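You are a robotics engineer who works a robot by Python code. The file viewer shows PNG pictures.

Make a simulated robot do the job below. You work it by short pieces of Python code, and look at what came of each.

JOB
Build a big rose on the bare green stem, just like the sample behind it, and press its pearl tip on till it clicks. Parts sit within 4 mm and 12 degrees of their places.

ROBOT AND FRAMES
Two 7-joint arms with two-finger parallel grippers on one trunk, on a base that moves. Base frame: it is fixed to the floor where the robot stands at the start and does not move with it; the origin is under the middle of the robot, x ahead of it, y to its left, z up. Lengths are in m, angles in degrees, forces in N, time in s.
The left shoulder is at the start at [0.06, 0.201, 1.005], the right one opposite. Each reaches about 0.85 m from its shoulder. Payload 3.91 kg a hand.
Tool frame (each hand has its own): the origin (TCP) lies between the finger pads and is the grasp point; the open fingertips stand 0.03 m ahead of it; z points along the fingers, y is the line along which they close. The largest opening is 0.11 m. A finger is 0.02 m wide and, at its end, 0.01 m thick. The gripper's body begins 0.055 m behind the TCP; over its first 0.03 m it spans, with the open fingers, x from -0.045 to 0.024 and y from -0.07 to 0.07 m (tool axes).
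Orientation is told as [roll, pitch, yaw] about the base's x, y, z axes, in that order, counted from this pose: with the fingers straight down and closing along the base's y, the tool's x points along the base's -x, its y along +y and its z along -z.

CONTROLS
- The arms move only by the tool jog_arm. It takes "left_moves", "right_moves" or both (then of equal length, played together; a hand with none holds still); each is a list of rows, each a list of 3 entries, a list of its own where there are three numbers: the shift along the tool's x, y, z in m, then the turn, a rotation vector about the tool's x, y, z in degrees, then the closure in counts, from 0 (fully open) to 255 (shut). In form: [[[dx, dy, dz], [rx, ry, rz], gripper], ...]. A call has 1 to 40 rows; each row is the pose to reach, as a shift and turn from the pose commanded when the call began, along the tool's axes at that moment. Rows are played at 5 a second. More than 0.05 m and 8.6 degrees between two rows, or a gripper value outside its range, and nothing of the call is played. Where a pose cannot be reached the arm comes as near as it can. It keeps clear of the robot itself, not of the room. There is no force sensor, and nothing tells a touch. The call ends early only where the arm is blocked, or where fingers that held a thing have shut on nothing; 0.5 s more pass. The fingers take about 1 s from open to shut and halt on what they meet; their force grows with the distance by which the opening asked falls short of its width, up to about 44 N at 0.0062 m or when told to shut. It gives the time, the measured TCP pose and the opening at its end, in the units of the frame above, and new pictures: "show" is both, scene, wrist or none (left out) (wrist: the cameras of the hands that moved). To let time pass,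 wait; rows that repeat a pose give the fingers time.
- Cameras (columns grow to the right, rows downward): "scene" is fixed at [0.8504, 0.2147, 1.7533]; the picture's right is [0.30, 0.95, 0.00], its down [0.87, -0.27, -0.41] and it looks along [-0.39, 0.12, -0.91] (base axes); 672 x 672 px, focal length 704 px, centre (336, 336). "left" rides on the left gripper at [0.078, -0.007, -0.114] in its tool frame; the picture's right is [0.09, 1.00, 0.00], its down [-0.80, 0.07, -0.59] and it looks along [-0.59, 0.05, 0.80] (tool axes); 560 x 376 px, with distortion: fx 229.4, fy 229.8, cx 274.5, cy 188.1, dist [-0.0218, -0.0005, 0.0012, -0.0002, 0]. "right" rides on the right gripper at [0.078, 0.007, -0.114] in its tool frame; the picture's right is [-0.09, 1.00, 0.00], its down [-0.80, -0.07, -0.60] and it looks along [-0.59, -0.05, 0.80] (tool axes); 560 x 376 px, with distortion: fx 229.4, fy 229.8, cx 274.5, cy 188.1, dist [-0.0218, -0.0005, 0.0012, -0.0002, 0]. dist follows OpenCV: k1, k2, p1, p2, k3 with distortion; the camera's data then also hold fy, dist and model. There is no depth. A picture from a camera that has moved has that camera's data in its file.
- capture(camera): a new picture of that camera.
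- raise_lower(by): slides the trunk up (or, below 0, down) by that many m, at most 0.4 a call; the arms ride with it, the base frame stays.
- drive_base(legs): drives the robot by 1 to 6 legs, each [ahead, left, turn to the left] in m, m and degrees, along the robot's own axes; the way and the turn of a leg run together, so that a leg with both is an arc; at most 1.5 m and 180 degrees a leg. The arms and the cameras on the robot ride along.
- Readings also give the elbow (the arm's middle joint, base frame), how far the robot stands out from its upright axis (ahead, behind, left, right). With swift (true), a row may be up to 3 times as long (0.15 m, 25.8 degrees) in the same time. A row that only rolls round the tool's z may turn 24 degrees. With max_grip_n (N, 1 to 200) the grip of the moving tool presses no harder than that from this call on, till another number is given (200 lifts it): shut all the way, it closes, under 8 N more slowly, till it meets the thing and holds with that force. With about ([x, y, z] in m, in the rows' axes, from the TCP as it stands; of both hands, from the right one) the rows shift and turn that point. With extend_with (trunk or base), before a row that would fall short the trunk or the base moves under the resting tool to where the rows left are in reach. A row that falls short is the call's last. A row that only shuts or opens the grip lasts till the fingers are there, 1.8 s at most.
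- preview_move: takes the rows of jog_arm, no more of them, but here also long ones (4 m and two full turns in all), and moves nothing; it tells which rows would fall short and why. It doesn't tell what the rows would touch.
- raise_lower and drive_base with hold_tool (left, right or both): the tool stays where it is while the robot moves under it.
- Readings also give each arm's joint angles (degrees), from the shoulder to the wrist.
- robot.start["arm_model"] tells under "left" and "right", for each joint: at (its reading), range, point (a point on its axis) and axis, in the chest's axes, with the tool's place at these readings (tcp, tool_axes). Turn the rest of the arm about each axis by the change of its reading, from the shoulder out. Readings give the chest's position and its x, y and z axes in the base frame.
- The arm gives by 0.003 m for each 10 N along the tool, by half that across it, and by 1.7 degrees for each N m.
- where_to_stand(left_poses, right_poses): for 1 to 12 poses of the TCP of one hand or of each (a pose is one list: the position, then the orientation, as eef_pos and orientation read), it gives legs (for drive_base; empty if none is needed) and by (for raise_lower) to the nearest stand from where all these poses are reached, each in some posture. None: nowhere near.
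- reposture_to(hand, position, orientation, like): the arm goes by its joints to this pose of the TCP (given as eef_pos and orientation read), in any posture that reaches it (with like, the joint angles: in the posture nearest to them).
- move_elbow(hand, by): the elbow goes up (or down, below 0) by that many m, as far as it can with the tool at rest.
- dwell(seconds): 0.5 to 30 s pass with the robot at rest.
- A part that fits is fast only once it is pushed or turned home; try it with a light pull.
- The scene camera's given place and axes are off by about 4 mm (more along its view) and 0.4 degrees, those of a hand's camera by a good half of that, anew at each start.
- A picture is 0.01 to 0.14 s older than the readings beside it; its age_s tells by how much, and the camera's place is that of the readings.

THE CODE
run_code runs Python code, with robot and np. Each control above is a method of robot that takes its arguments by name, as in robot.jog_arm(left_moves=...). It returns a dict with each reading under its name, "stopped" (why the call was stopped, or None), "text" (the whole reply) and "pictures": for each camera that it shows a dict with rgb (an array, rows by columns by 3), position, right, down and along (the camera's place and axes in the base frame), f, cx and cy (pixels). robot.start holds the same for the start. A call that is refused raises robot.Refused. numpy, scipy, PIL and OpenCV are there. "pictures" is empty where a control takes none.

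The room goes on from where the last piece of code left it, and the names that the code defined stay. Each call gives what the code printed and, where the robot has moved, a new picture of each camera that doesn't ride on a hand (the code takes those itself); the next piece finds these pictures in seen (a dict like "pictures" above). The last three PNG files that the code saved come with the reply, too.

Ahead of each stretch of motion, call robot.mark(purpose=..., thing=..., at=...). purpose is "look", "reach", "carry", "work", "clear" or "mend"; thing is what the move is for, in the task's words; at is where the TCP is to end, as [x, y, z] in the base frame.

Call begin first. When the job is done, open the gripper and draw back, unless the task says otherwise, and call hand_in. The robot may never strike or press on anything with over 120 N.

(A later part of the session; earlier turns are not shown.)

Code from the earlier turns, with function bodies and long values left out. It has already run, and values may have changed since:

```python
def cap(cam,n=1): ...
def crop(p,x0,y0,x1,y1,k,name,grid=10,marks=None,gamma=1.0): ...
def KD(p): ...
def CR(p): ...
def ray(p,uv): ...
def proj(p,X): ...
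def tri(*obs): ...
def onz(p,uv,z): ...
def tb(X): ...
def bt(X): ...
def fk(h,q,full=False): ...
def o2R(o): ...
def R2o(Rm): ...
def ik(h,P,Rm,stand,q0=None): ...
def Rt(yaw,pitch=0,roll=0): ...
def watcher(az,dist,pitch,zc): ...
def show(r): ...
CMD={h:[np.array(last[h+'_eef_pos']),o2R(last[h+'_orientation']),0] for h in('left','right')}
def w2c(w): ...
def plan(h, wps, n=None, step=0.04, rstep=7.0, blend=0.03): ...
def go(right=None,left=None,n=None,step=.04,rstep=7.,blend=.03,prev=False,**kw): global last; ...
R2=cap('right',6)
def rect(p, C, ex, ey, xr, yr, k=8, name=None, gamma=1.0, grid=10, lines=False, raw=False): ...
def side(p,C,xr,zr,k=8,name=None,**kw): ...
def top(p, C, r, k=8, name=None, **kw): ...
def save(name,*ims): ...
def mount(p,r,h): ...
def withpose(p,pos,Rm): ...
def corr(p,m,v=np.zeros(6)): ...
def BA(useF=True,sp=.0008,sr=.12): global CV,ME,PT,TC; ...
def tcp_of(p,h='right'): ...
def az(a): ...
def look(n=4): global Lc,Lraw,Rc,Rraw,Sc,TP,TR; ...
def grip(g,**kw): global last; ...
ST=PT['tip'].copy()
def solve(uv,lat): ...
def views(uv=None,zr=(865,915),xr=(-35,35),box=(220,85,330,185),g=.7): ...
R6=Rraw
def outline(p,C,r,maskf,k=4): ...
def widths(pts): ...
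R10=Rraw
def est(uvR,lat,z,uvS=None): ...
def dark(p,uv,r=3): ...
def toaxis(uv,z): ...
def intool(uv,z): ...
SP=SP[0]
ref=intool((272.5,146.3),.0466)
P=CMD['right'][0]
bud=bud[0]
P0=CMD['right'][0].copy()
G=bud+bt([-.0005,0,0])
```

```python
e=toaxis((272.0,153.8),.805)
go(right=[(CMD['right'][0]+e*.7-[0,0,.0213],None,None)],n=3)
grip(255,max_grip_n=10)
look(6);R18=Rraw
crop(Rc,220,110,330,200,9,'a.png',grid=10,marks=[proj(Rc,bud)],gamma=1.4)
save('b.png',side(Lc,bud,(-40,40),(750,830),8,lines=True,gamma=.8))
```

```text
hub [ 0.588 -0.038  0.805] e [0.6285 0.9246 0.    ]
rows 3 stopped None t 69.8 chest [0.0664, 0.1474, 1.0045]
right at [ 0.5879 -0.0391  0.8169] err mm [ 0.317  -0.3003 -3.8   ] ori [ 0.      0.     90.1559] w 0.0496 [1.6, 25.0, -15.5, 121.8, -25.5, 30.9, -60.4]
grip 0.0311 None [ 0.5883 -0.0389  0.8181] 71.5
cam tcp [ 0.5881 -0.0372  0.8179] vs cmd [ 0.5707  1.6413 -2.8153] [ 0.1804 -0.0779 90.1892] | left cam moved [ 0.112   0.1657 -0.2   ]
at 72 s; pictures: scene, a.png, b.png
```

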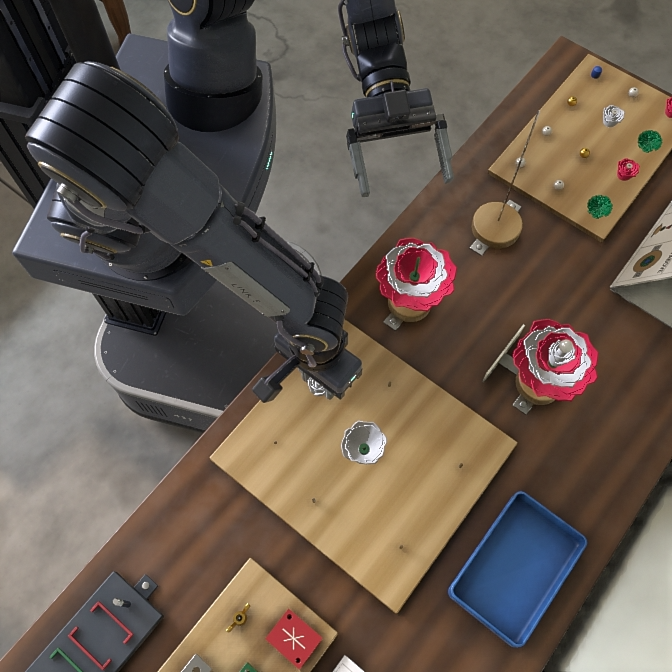

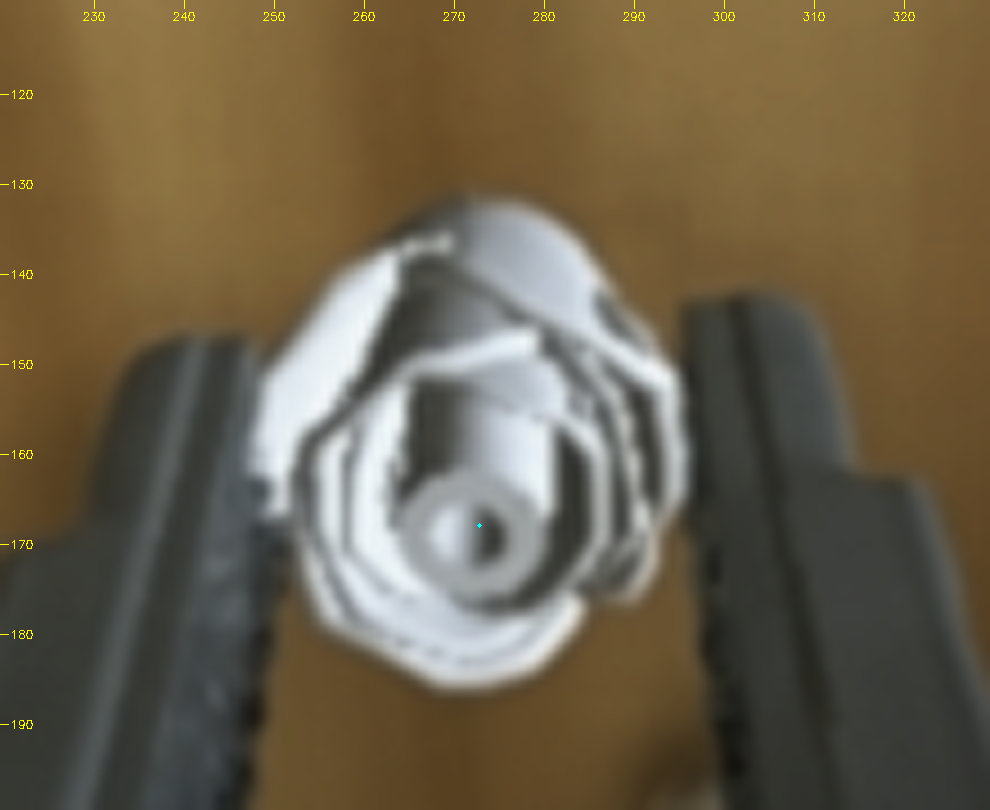

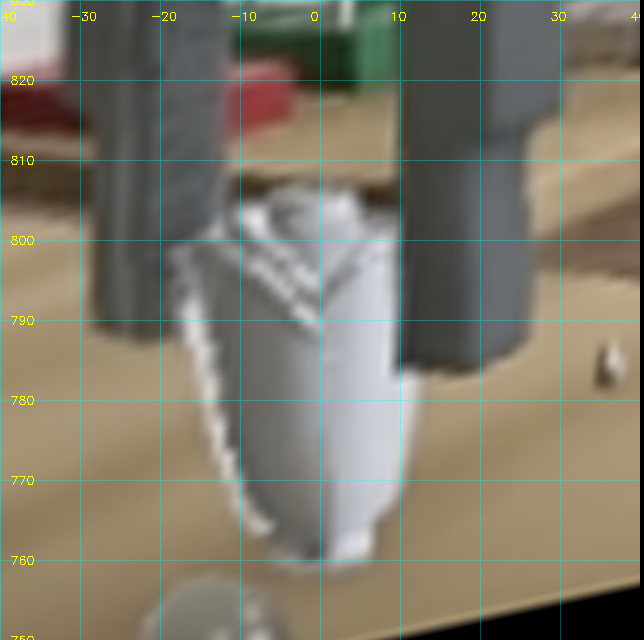

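```python
cur=intool((272,169),.0128);print(ref,cur)
G0=CMD['right'][0].copy()
H=bt([.6013,.1657,0])-Rt(90)@((cur-ref)*[1,1,0]);H[2]=.9515;print(tb(H))
robot.mark(purpose='carry',thing='white bud onto the stem',at=[H[0],H[1],.895])
go(right=[(G0+[0,0,.12],None,None),(H+bt([0,-.012,.025]),None,None),(H,None,None)],step=.03,blend=.03)
look(6);R19=Rraw
views(box=(225,35,320,195),zr=(875,945),xr=(-25,25),g=1.1)
crop(Sc,395,215,445,275,14,'b.png',grid=5)
```

```text
[ 0.0004 -0.0003  0.0466] [ 0.0009 -0.0001  0.0128]
[0.6015 0.1662 0.9515]
rows 14 stopped None t 74.9 chest [0.0671, 0.1468, 1.0043]
right at [0.6017 0.1664 0.9501] err mm [ 0.198   0.1777 -1.4   ] ori [ 0.     -0.1    90.2559] w 0.0311 [-22.4, 29.8, -4.5, 96.0, -18.9, 62.0, -38.3]
cam tcp [0.6019 0.1689 0.9496] vs cmd [ 0.4247  2.6492 -1.9267] [ 0.2045 -0.1449 90.2768] | left cam moved [-0.2195  0.3897 -0.2   ]
at 75 s; pictures: scene, a.png, b.png
```

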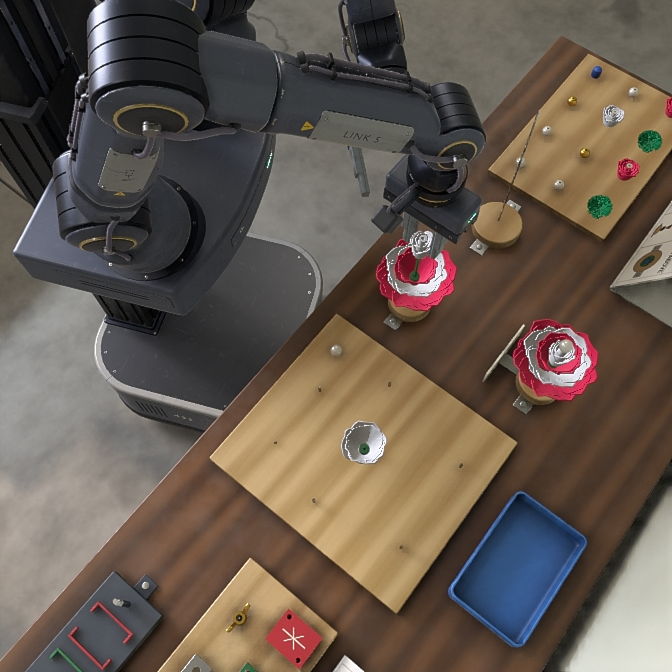

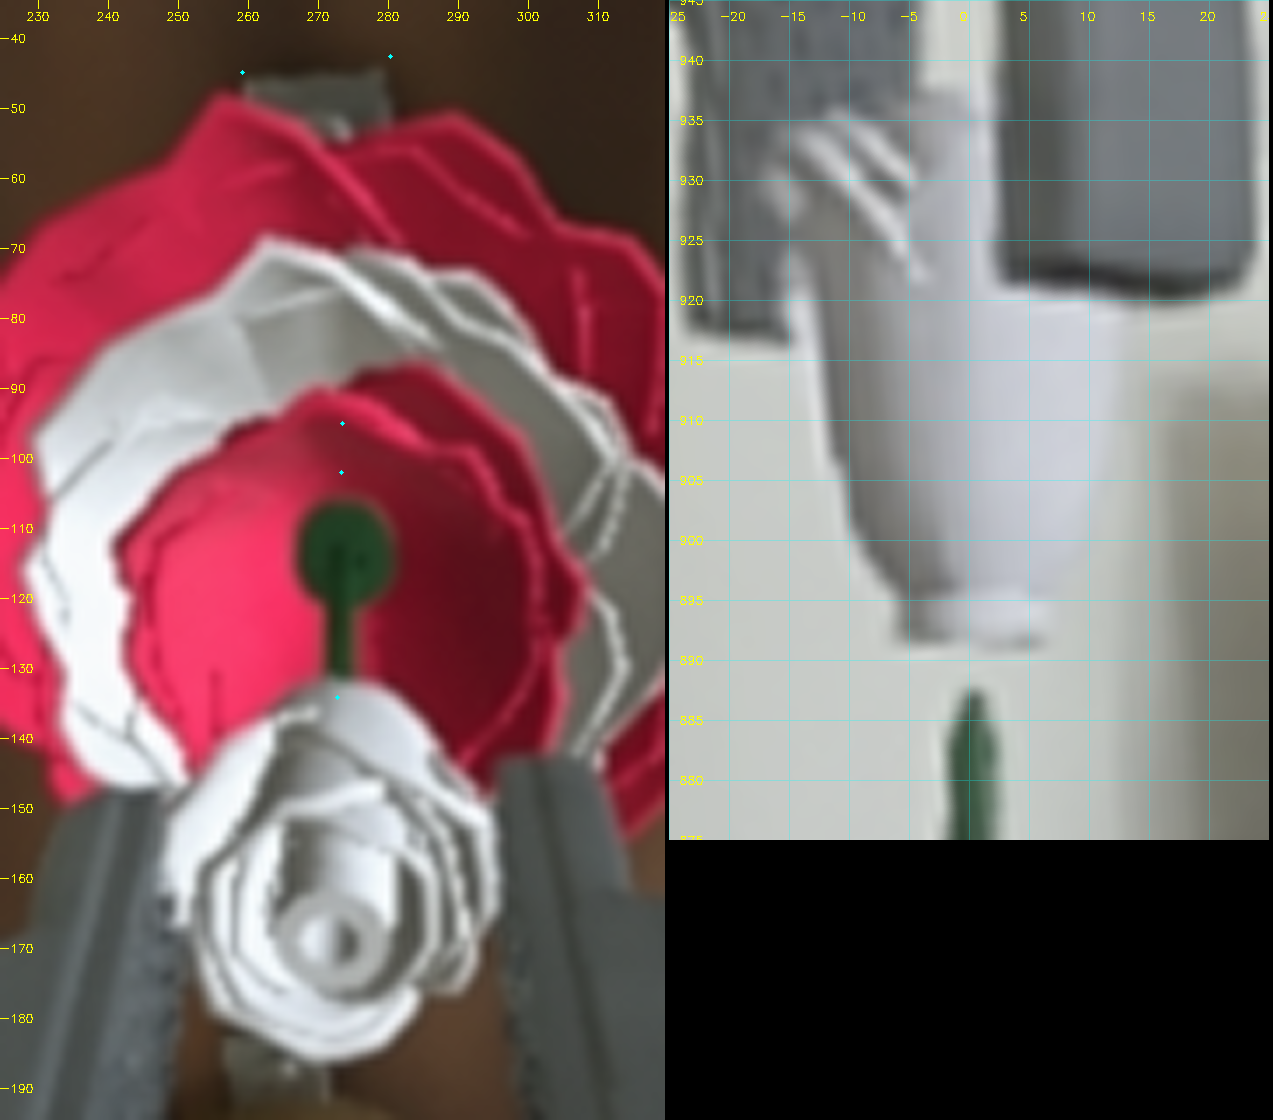

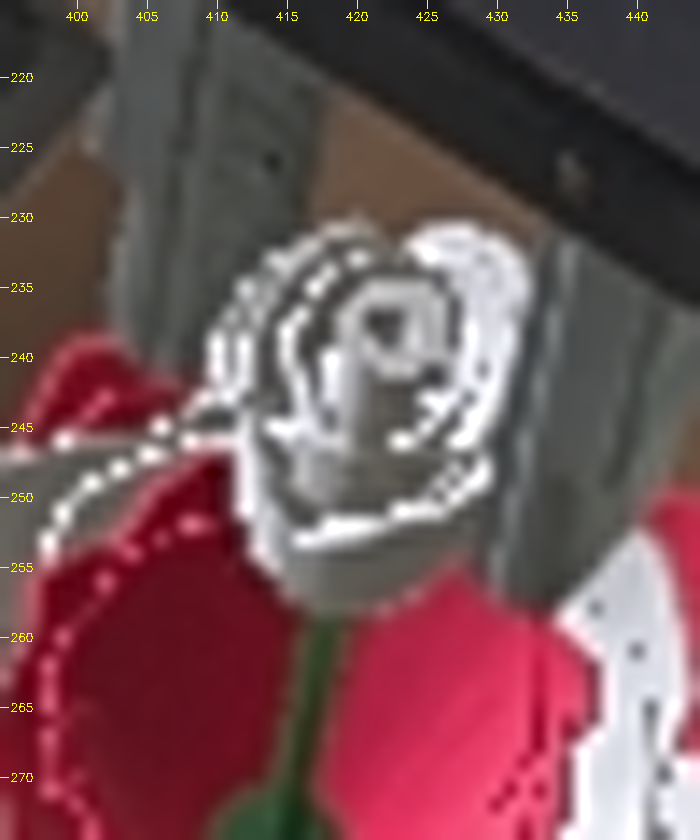

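```python
P=CMD['right'][0]+bt([-.0003,0,0])
go(right=[(P-[0,0,.003],None,None),(P-[0,0,.025],None,None)],n=5,blend=0)
look(4)
views(box=(225,85,320,195),zr=(855,925),xr=(-25,25),g=1.1)
```

```text
rows 5 stopped None t 76.2 chest [0.067, 0.1469, 1.0043]
right at [0.6029 0.1669 0.9261] err mm [ 1.6938  0.6973 -0.4   ] ori [ 0.     -0.1    90.2559] w 0.0311 [-21.4, 31.9, -4.8, 97.7, -19.4, 58.1, -38.1]
cam tcp [0.6037 0.1663 0.9249] vs cmd [ 2.5277  0.1399 -1.6021] [ 0.1854 -0.088  90.2736] | left cam moved [-0.2464  0.5285 -0.2   ]
at 76 s; pictures: scene, a.png
```

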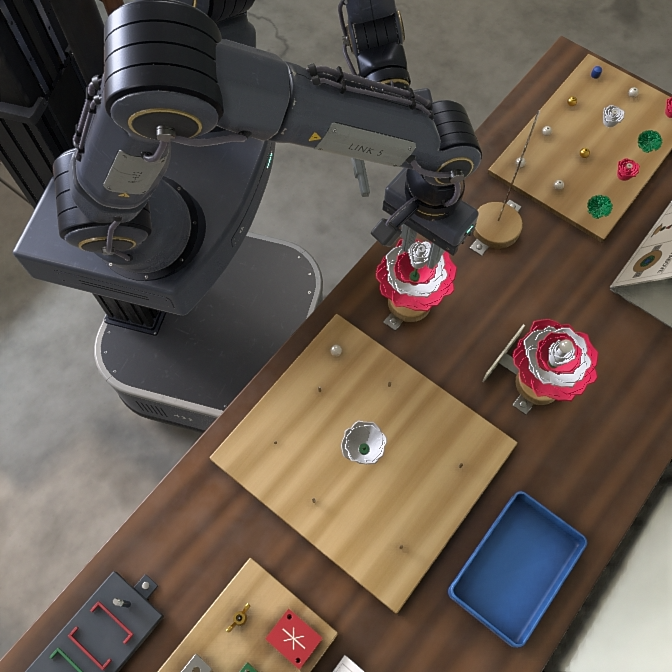

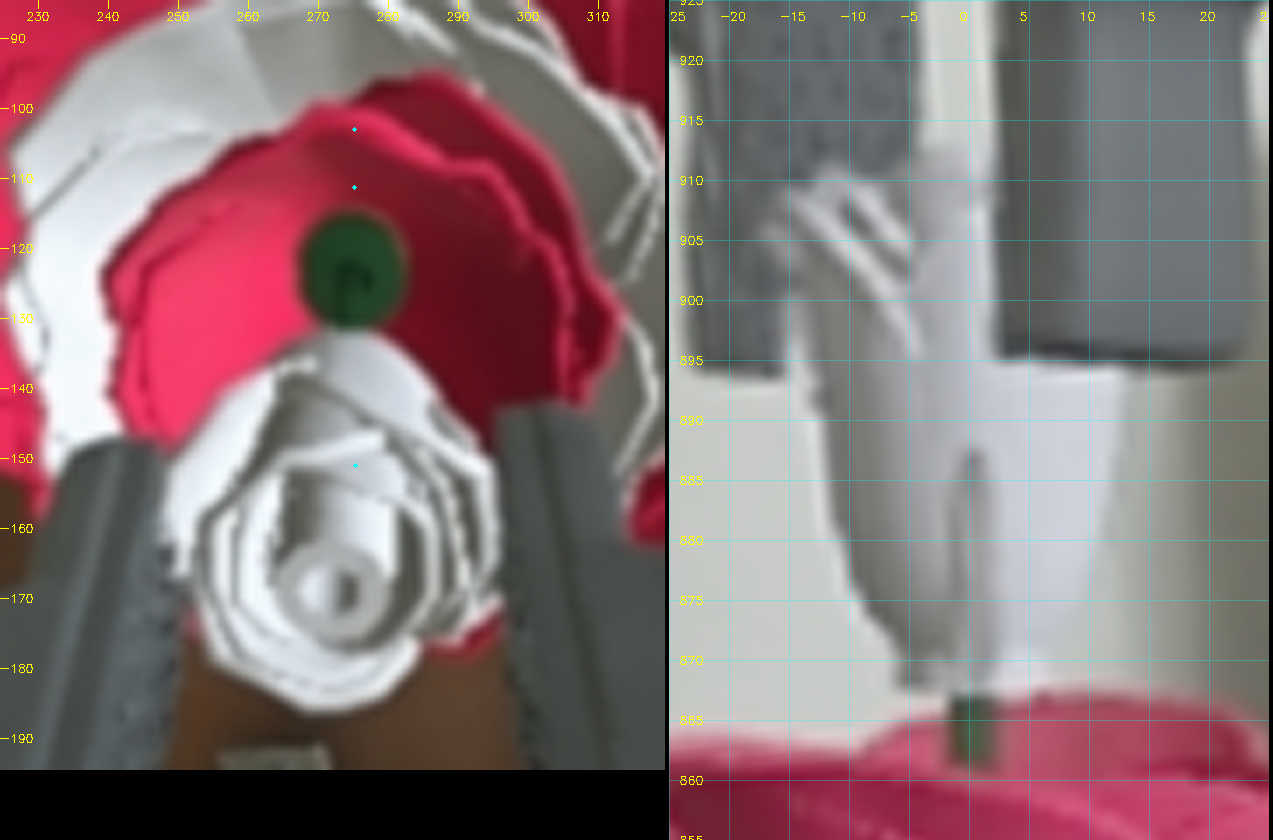

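```python
P=CMD['right'][0]
go(right=[(P+bt([-.0007,.0005,-.006]),None,None),(P+bt([-.0008,.0007,-.030]),None,None)],n=5,blend=.004)
look(4)
views(box=(220,95,325,205),zr=(835,900),xr=(-35,35),g=1.1)
save('b.png',top(corr(R2,ME['right']),PT['pearl'],15,16,lines=True,grid=5),top(CV['S'],PT['pearl'],15,16,lines=True,grid=5),side(Lc,PT['pearl'],(-15,15),(755,785),16,lines=True,grid=5))
```

```text
rows 5 stopped None t 77.6 chest [0.0673, 0.1469, 1.0043]
right at [0.6005 0.1681 0.8953] err mm [ 0.1715  1.2042 -1.2   ] ori [-0.1    -0.1    90.1559] w 0.0311 [-20.7, 34.7, -5.4, 99.8, -20.4, 52.9, -37.1]
cam tcp [0.6019 0.1682 0.8961] vs cmd [ 1.578   1.2691 -0.364 ] [ 0.0239 -0.0286 90.1949] | left cam moved [ 0.1411  0.3874 -0.3   ]
at 78 s; pictures: scene, a.png, b.png
```

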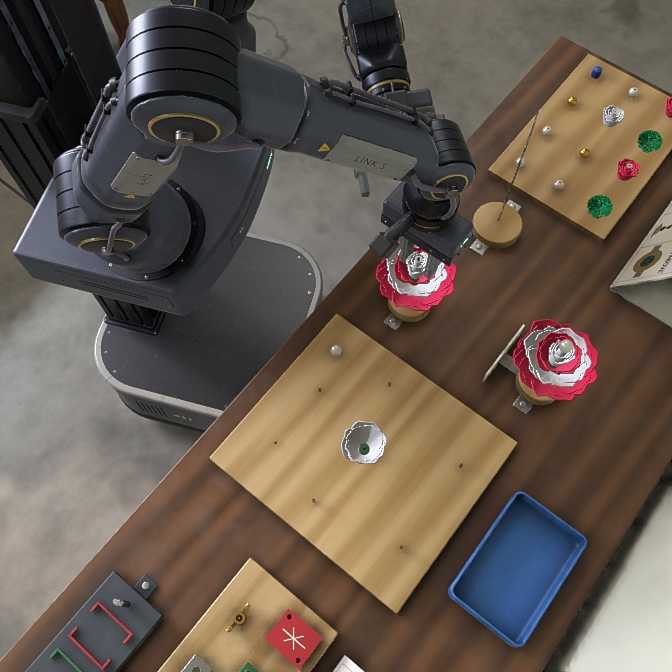

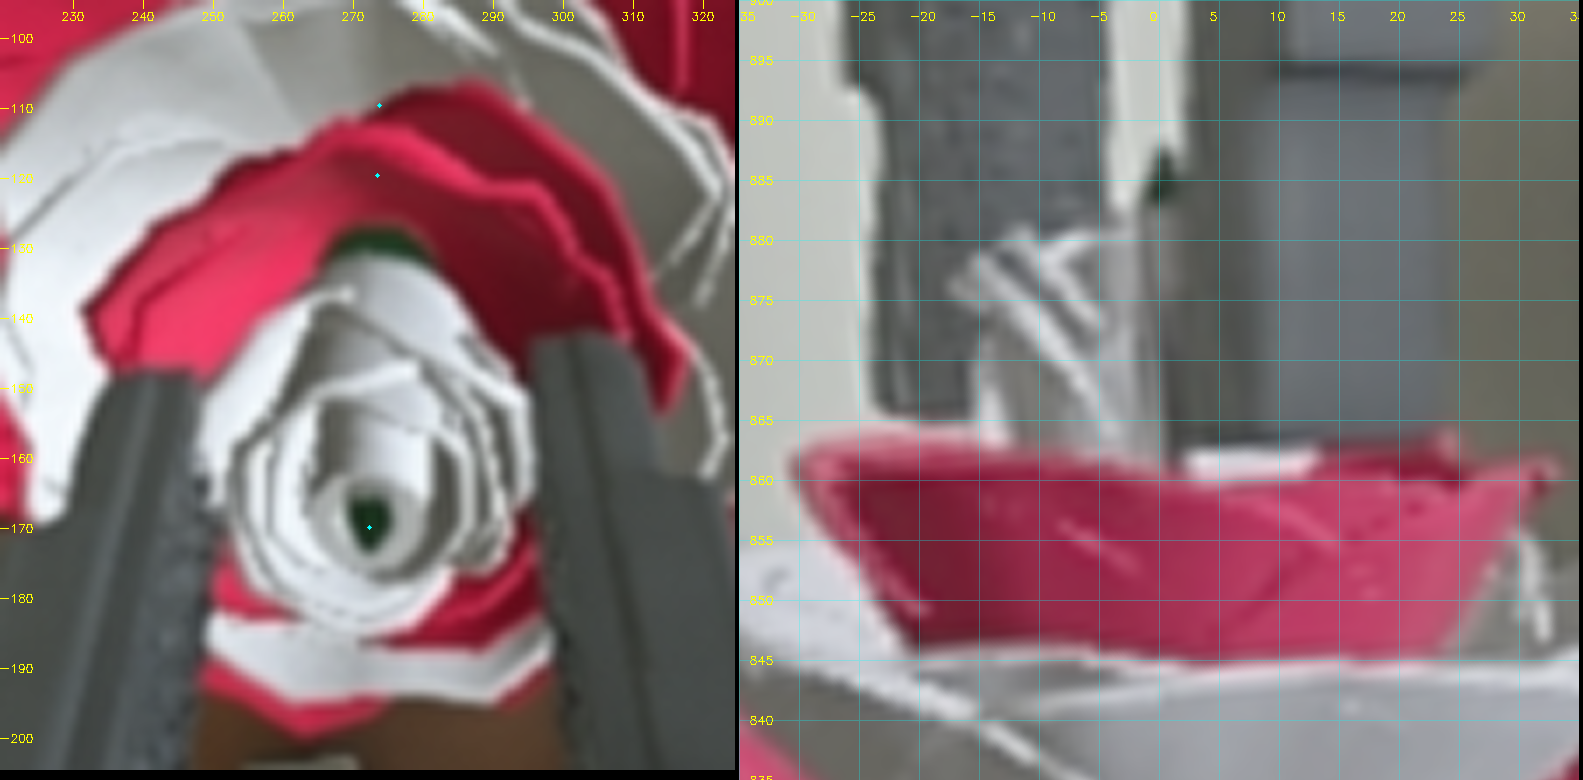

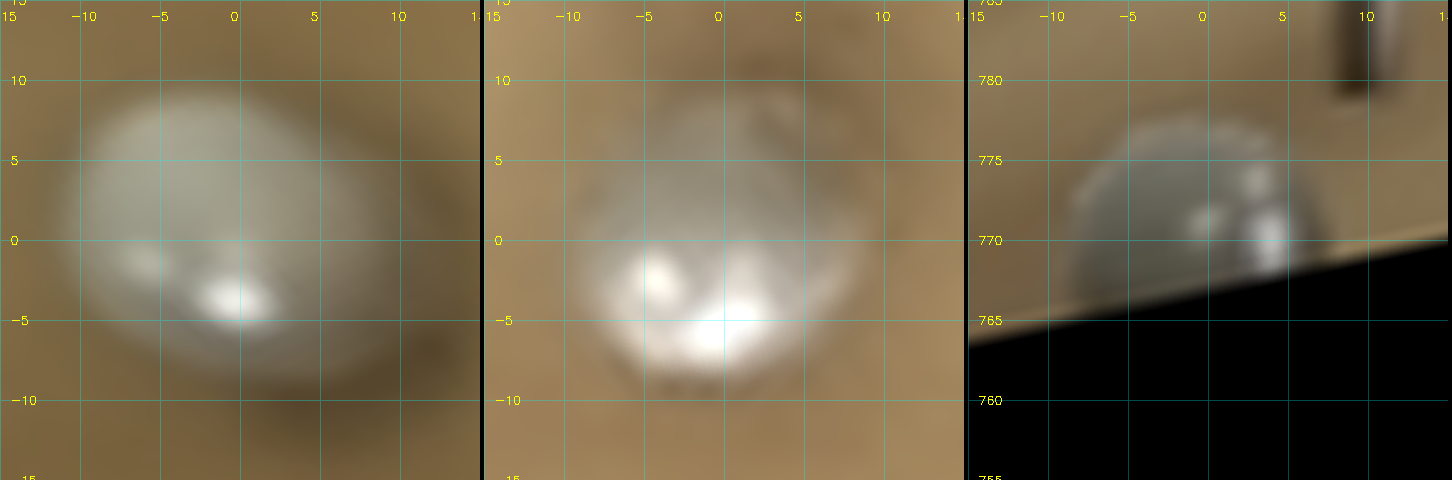

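```python
P0=CMD['right'][0].copy();print(tb(P0));BUDCMD=P0.copy();R20=Rraw;L20=Lraw;S20=Sc
robot.mark(purpose='clear',thing='white bud',at=[P0[0],P0[1],.945])
grip(160)
G=PT['pearl']+bt([-.0002,.0003,0]);G[2]=.815
robot.mark(purpose='reach',thing='pearl tip',at=[G[0],G[1],.795])
go(right=[([P0[0],P0[1],.945],None,160),(G+bt([.002,.008,.1]),None,180),(G,None,180)],step=.03,blend=.025)
look(6);R21=Rraw
crop(Rc,235,110,315,180,12,'a.png',grid=5,marks=[proj(Rc,PT['pearl'])],gamma=.9)
save('b.png',side(Lc,ST,(-70,70),(780,900),5,lines=True,gamma=.7),side(Lc,SP,(-70,70),(780,900),5,lines=True,gamma=.7))
save('c.png',side(Lc,PT['pearl'],(-30,30),(755,800),12,lines=True,gamma=.8,grid=5),side(Lc,ST,(-25,25),(855,900),12,lines=True,gamma=.9,grid=5))
```

```text
[0.6004 0.1669 0.8965]
grip 0.0415 None [0.6018 0.1686 0.8945] 78.9
rows 12 stopped None t 82.5 chest [0.0673, 0.1467, 1.0043]
right at [0.5682 0.0249 0.8124] err mm [ 0.6266  1.7897 -2.6   ] ori [-0.2    -0.3    90.2559] w 0.0325 [-7.0, 28.9, -12.7, 123.1, -28.3, 29.9, -45.9]
cam tcp [0.5693 0.0243 0.8128] vs cmd [ 1.6902  1.1809 -2.2172] [ 0.0176 -0.2088 90.125 ] | left cam moved [ 0.0851  0.3046 -0.2   ]
at 83 s; pictures: scene, a.png, b.png, c.png
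```

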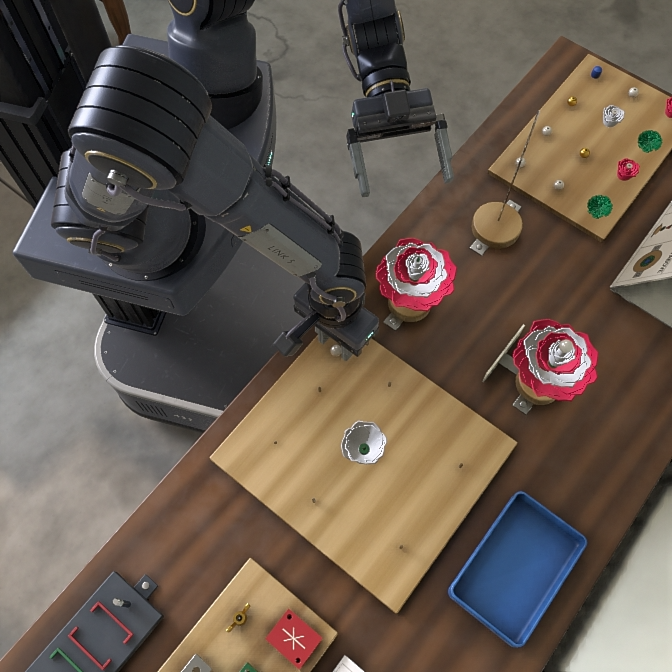

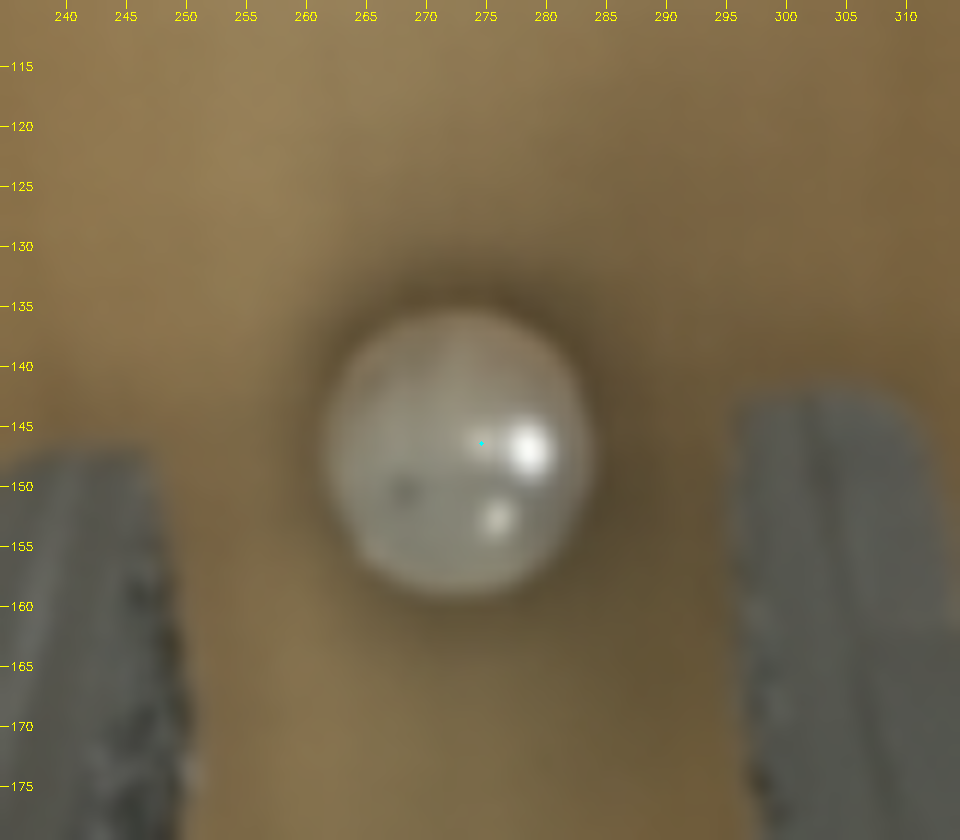

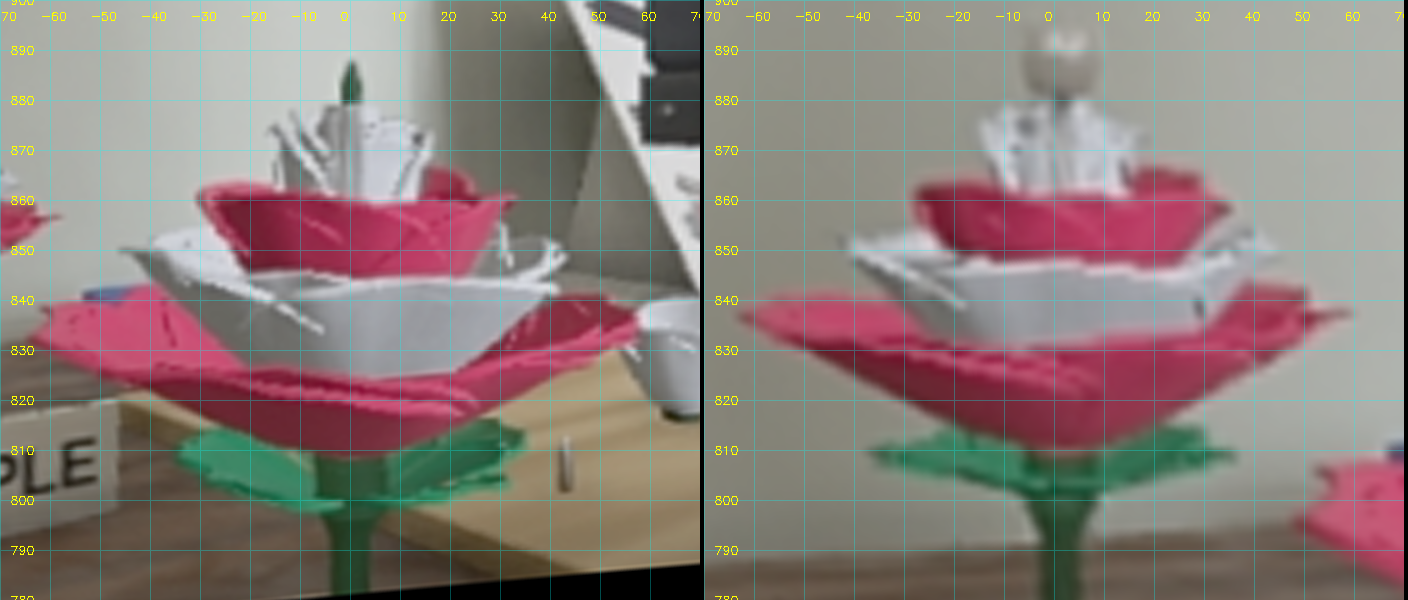

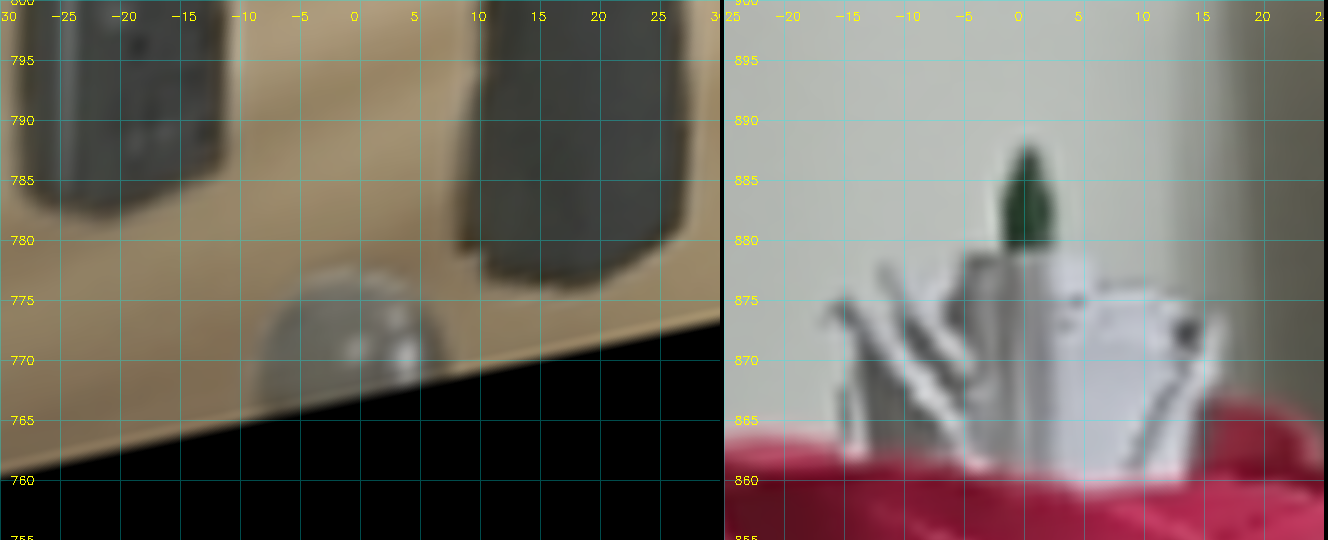

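```python
e=toaxis((272.8,148.3),.7685)
go(right=[(CMD['right'][0]+e*.7+bt([-.0002,0,0])-[0,0,.018],None,195)],n=3)
look(6);R22=Rraw
a=crop(Rc,240,125,305,185,12,None,grid=5,marks=[proj(TC,[0,-.0003,.026])],gamma=.8)
save('a.png',a,side(Lc,PT['pearl'],(-30,30),(755,800),12,lines=True,gamma=.7,grid=5))
```

```text
hub [0.5693 0.0246 0.7685] e [0.0549 0.145  0.    ]
rows 3 stopped None t 83.4 chest [0.0674, 0.1468, 1.0042]
right at [0.5676 0.0237 0.7962] err mm [ 0.2261  0.4991 -0.8   ] ori [ 0.1    -0.3    90.2559] w 0.0266 [-6.4, 32.2, -13.4, 123.0, -29.2, 26.6, -45.2]
cam tcp [0.5681 0.0257 0.7957] vs cmd [ 0.6963  2.5687 -1.3134] [ 0.2166 -0.2287 90.1594] | left cam moved [ 0.0851  0.3046 -0.2   ]
at 83 s; pictures: scene, a.png
```

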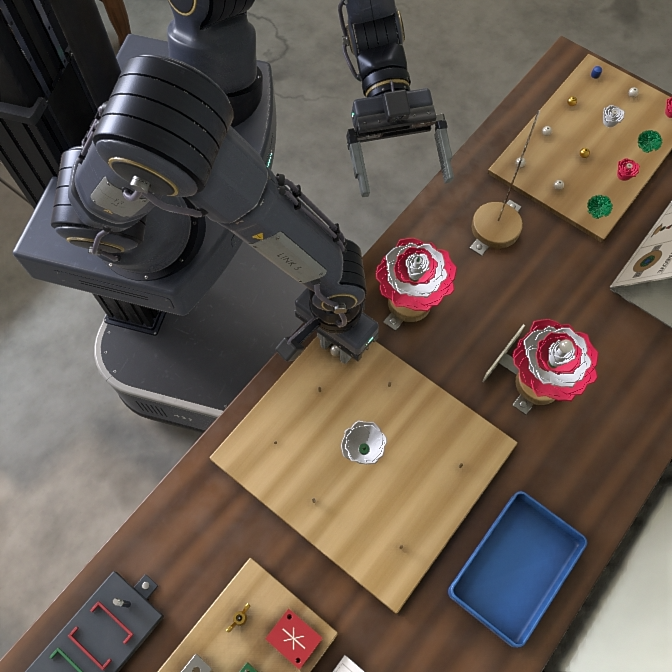

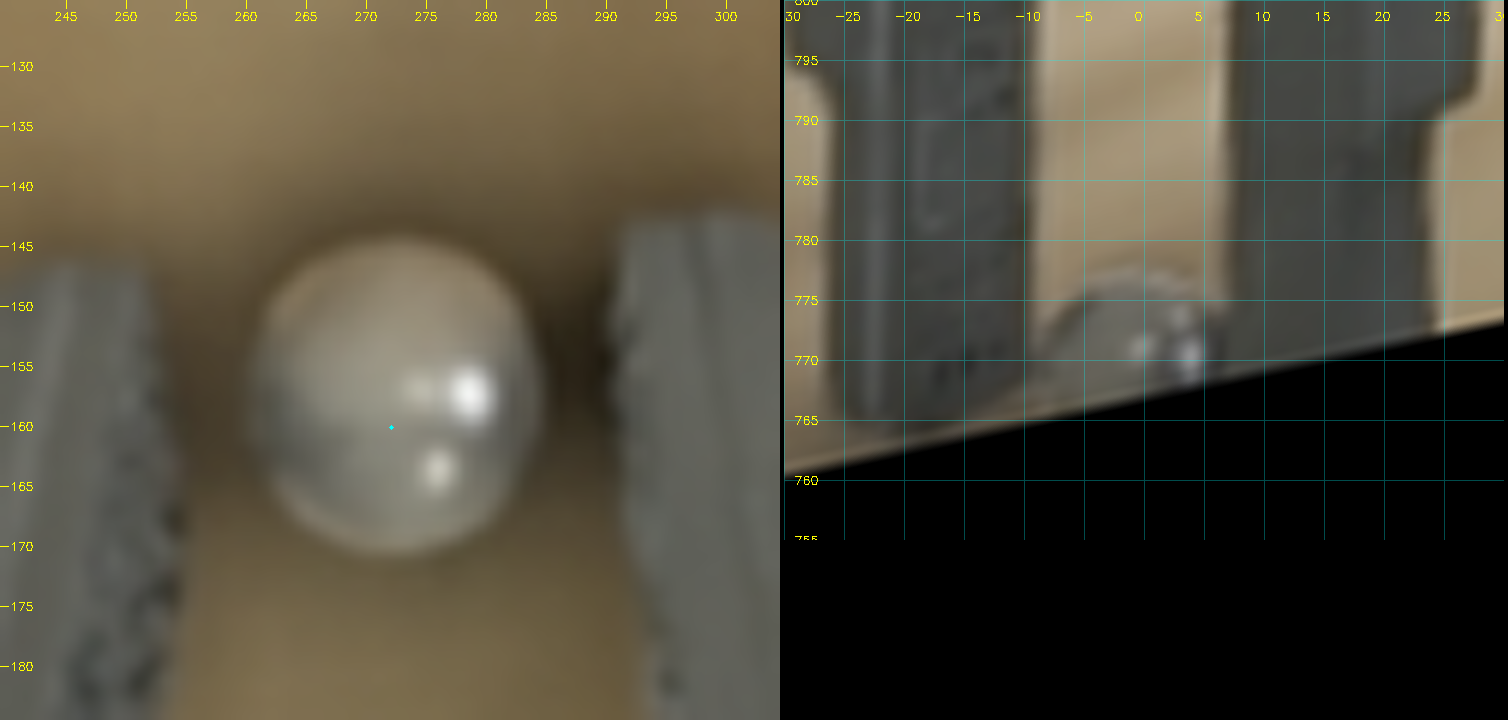

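```python
grip(255,max_grip_n=40)
look(6);R23=Rraw
a=crop(Rc,240,125,305,185,12,None,grid=5,marks=[proj(TC,[0,-.0003,.026])],gamma=.8)
save('a.png',a,side(Lc,PT['pearl'],(-30,30),(755,800),12,lines=True,gamma=.7,grid=5))
```

```text
grip 0.0157 None [0.5686 0.0237 0.7952] 84.0
cam tcp [0.5691 0.0259 0.7965] vs cmd [ 1.7193  2.7038 -0.5263] [ 0.1146 -0.2836 90.1882] | left cam moved [ 0.0291  0.2217 -0.2   ]
at 84 s; pictures: scene, a.png
```

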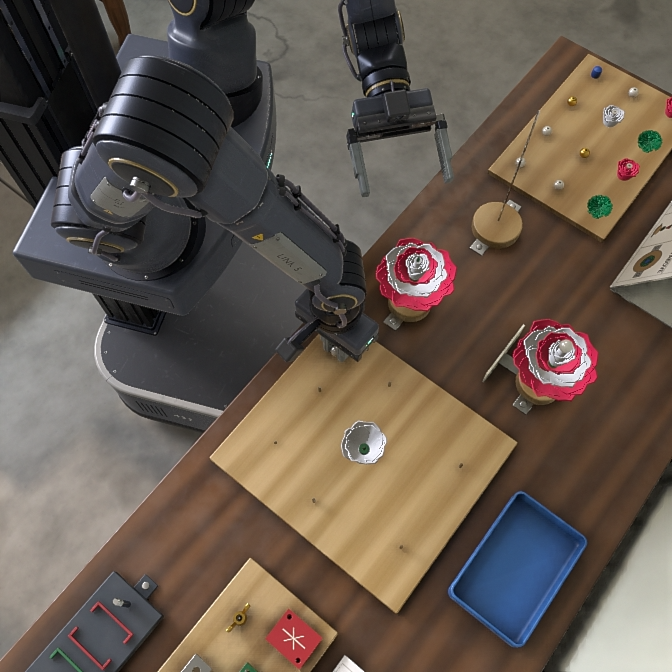

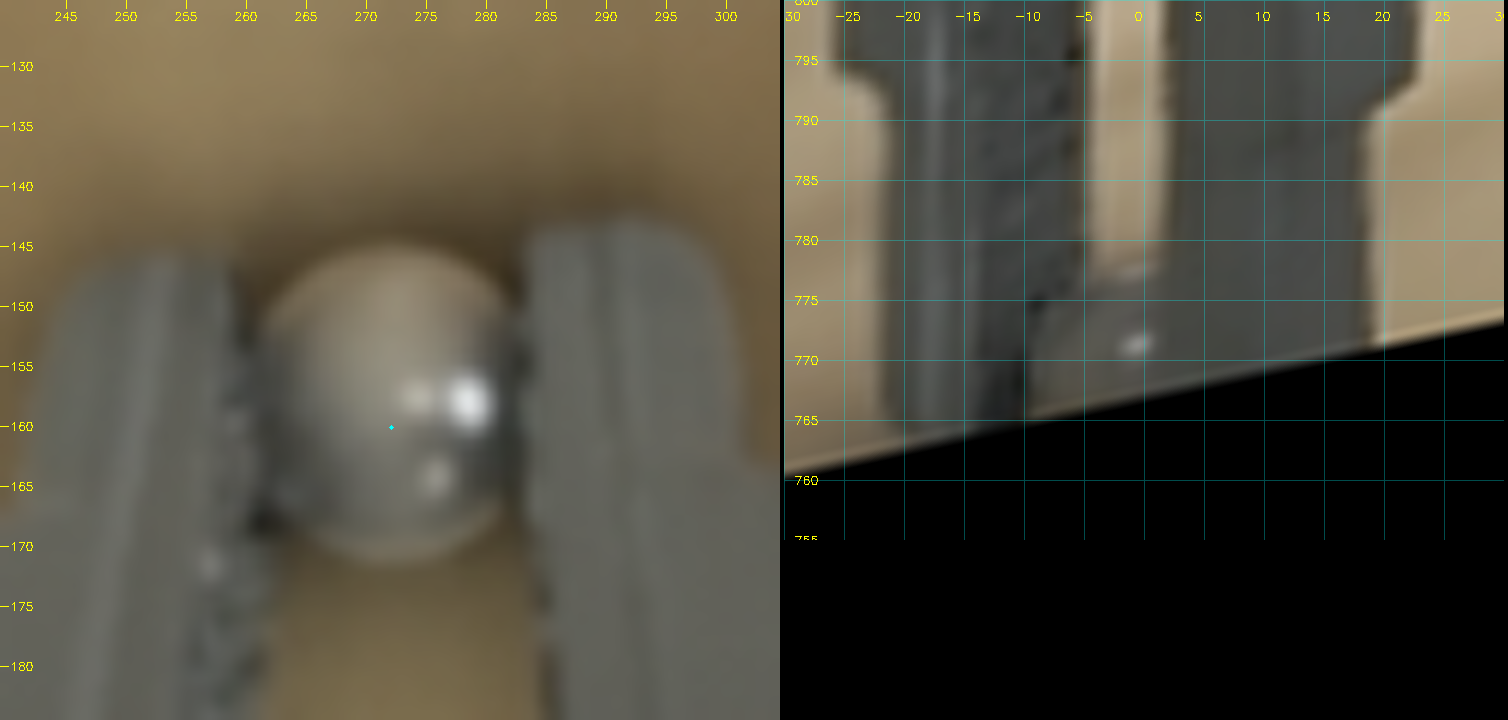

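```python
ref=intool((272.2,169),.0128);cur=intool((272.3,159.3),.0265);print(ref,cur)
G0=CMD['right'][0].copy()
H=bt([.6007,.1666,0])-Rt(90)@((cur-ref)*[1,1,0]);H[2]=.931;print(tb(H))
robot.mark(purpose='carry',thing='pearl tip onto the stem',at=[H[0],H[1],.917])
go(right=[(G0+[0,0,.13],None,None),(H+bt([-.002,-.01,.028]),None,None),(H,None,None)],step=.03,blend=.03)
look(8);R24=Rraw
a=crop(Rc,240,115,305,185,12,None,grid=5,marks=[proj(Rc,ST)],gamma=1.)
save('a.png',a,side(Lc,ST,(-25,25),(865,915),16,lines=True,gamma=.7,grid=5))
crop(Sc,395,225,445,285,14,'b.png',grid=5)
```

```text
[0.0009 0.     0.0128] [ 0.0003 -0.0001  0.0265]
[0.6005 0.166  0.931 ]
rows 12 stopped None t 86.9 chest [0.0671, 0.1469, 1.0044]
right at [0.6006 0.1654 0.929 ] err mm [ 0.0322 -0.5995 -2.    ] ori [ 0.1    -0.2    90.2559] w 0.0157 [-21.6, 31.1, -4.7, 98.0, -19.4, 58.5, -37.9]
cam tcp [0.602  0.167  0.9299] vs cmd [ 1.5248  0.9449 -1.105 ] [ 0.21   -0.2343 90.1289] | left cam moved [-0.1635  0.4725 -0.2   ]
at 87 s; pictures: scene, a.png, b.png
```

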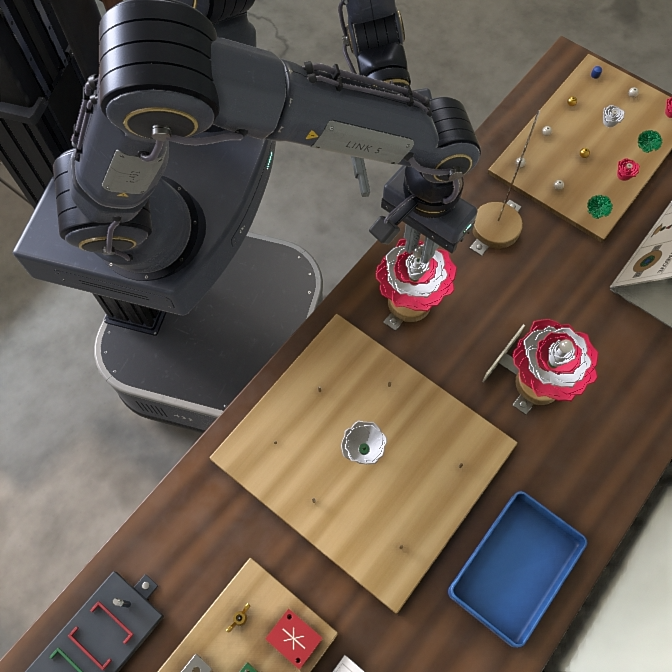

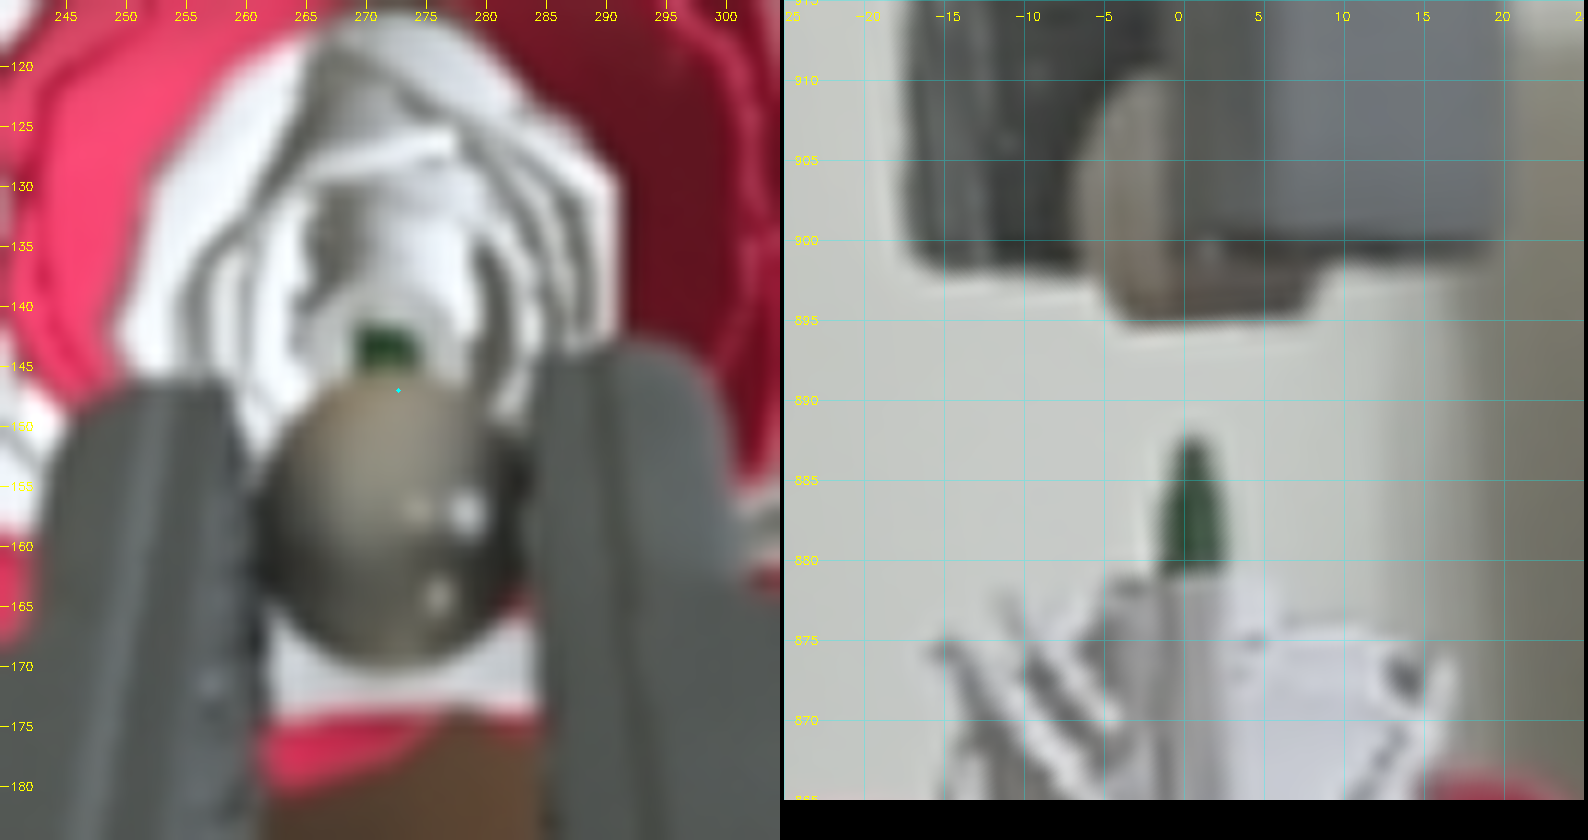

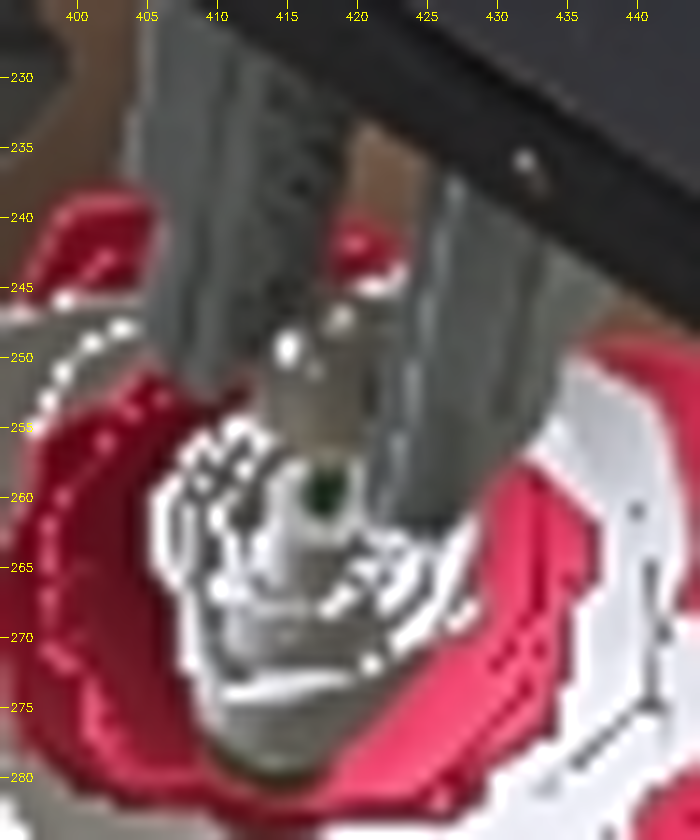

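```python
go(right=[(CMD['right'][0]+bt([.0002,.0013,-.0055]),None,None)],n=2)
def pv():
    look(8)
    a=crop(Rc,240,120,305,185,12,None,grid=5,gamma=1.)
    save('a.png',a,side(Lc,ST,(-25,25),(862,910),16,lines=True,gamma=.7,grid=5))
pv()
```

```text
rows 2 stopped None t 88.3 chest [0.0671, 0.1469, 1.0044]
right at [0.6019 0.1661 0.9256] err mm [ 1.2229 -1.2702  0.1   ] ori [ 0.1    -0.3    90.2559] w 0.0157 [-21.4, 31.8, -4.7, 98.1, -19.5, 57.7, -37.7]
cam tcp [0.6015 0.169  0.9251] vs cmd [ 0.7788  1.6509 -0.3847] [ 0.1116 -0.3136 90.2529] | left cam moved [-0.0806  0.4165 -0.2   ]
at 88 s; pictures: scene, a.png
```

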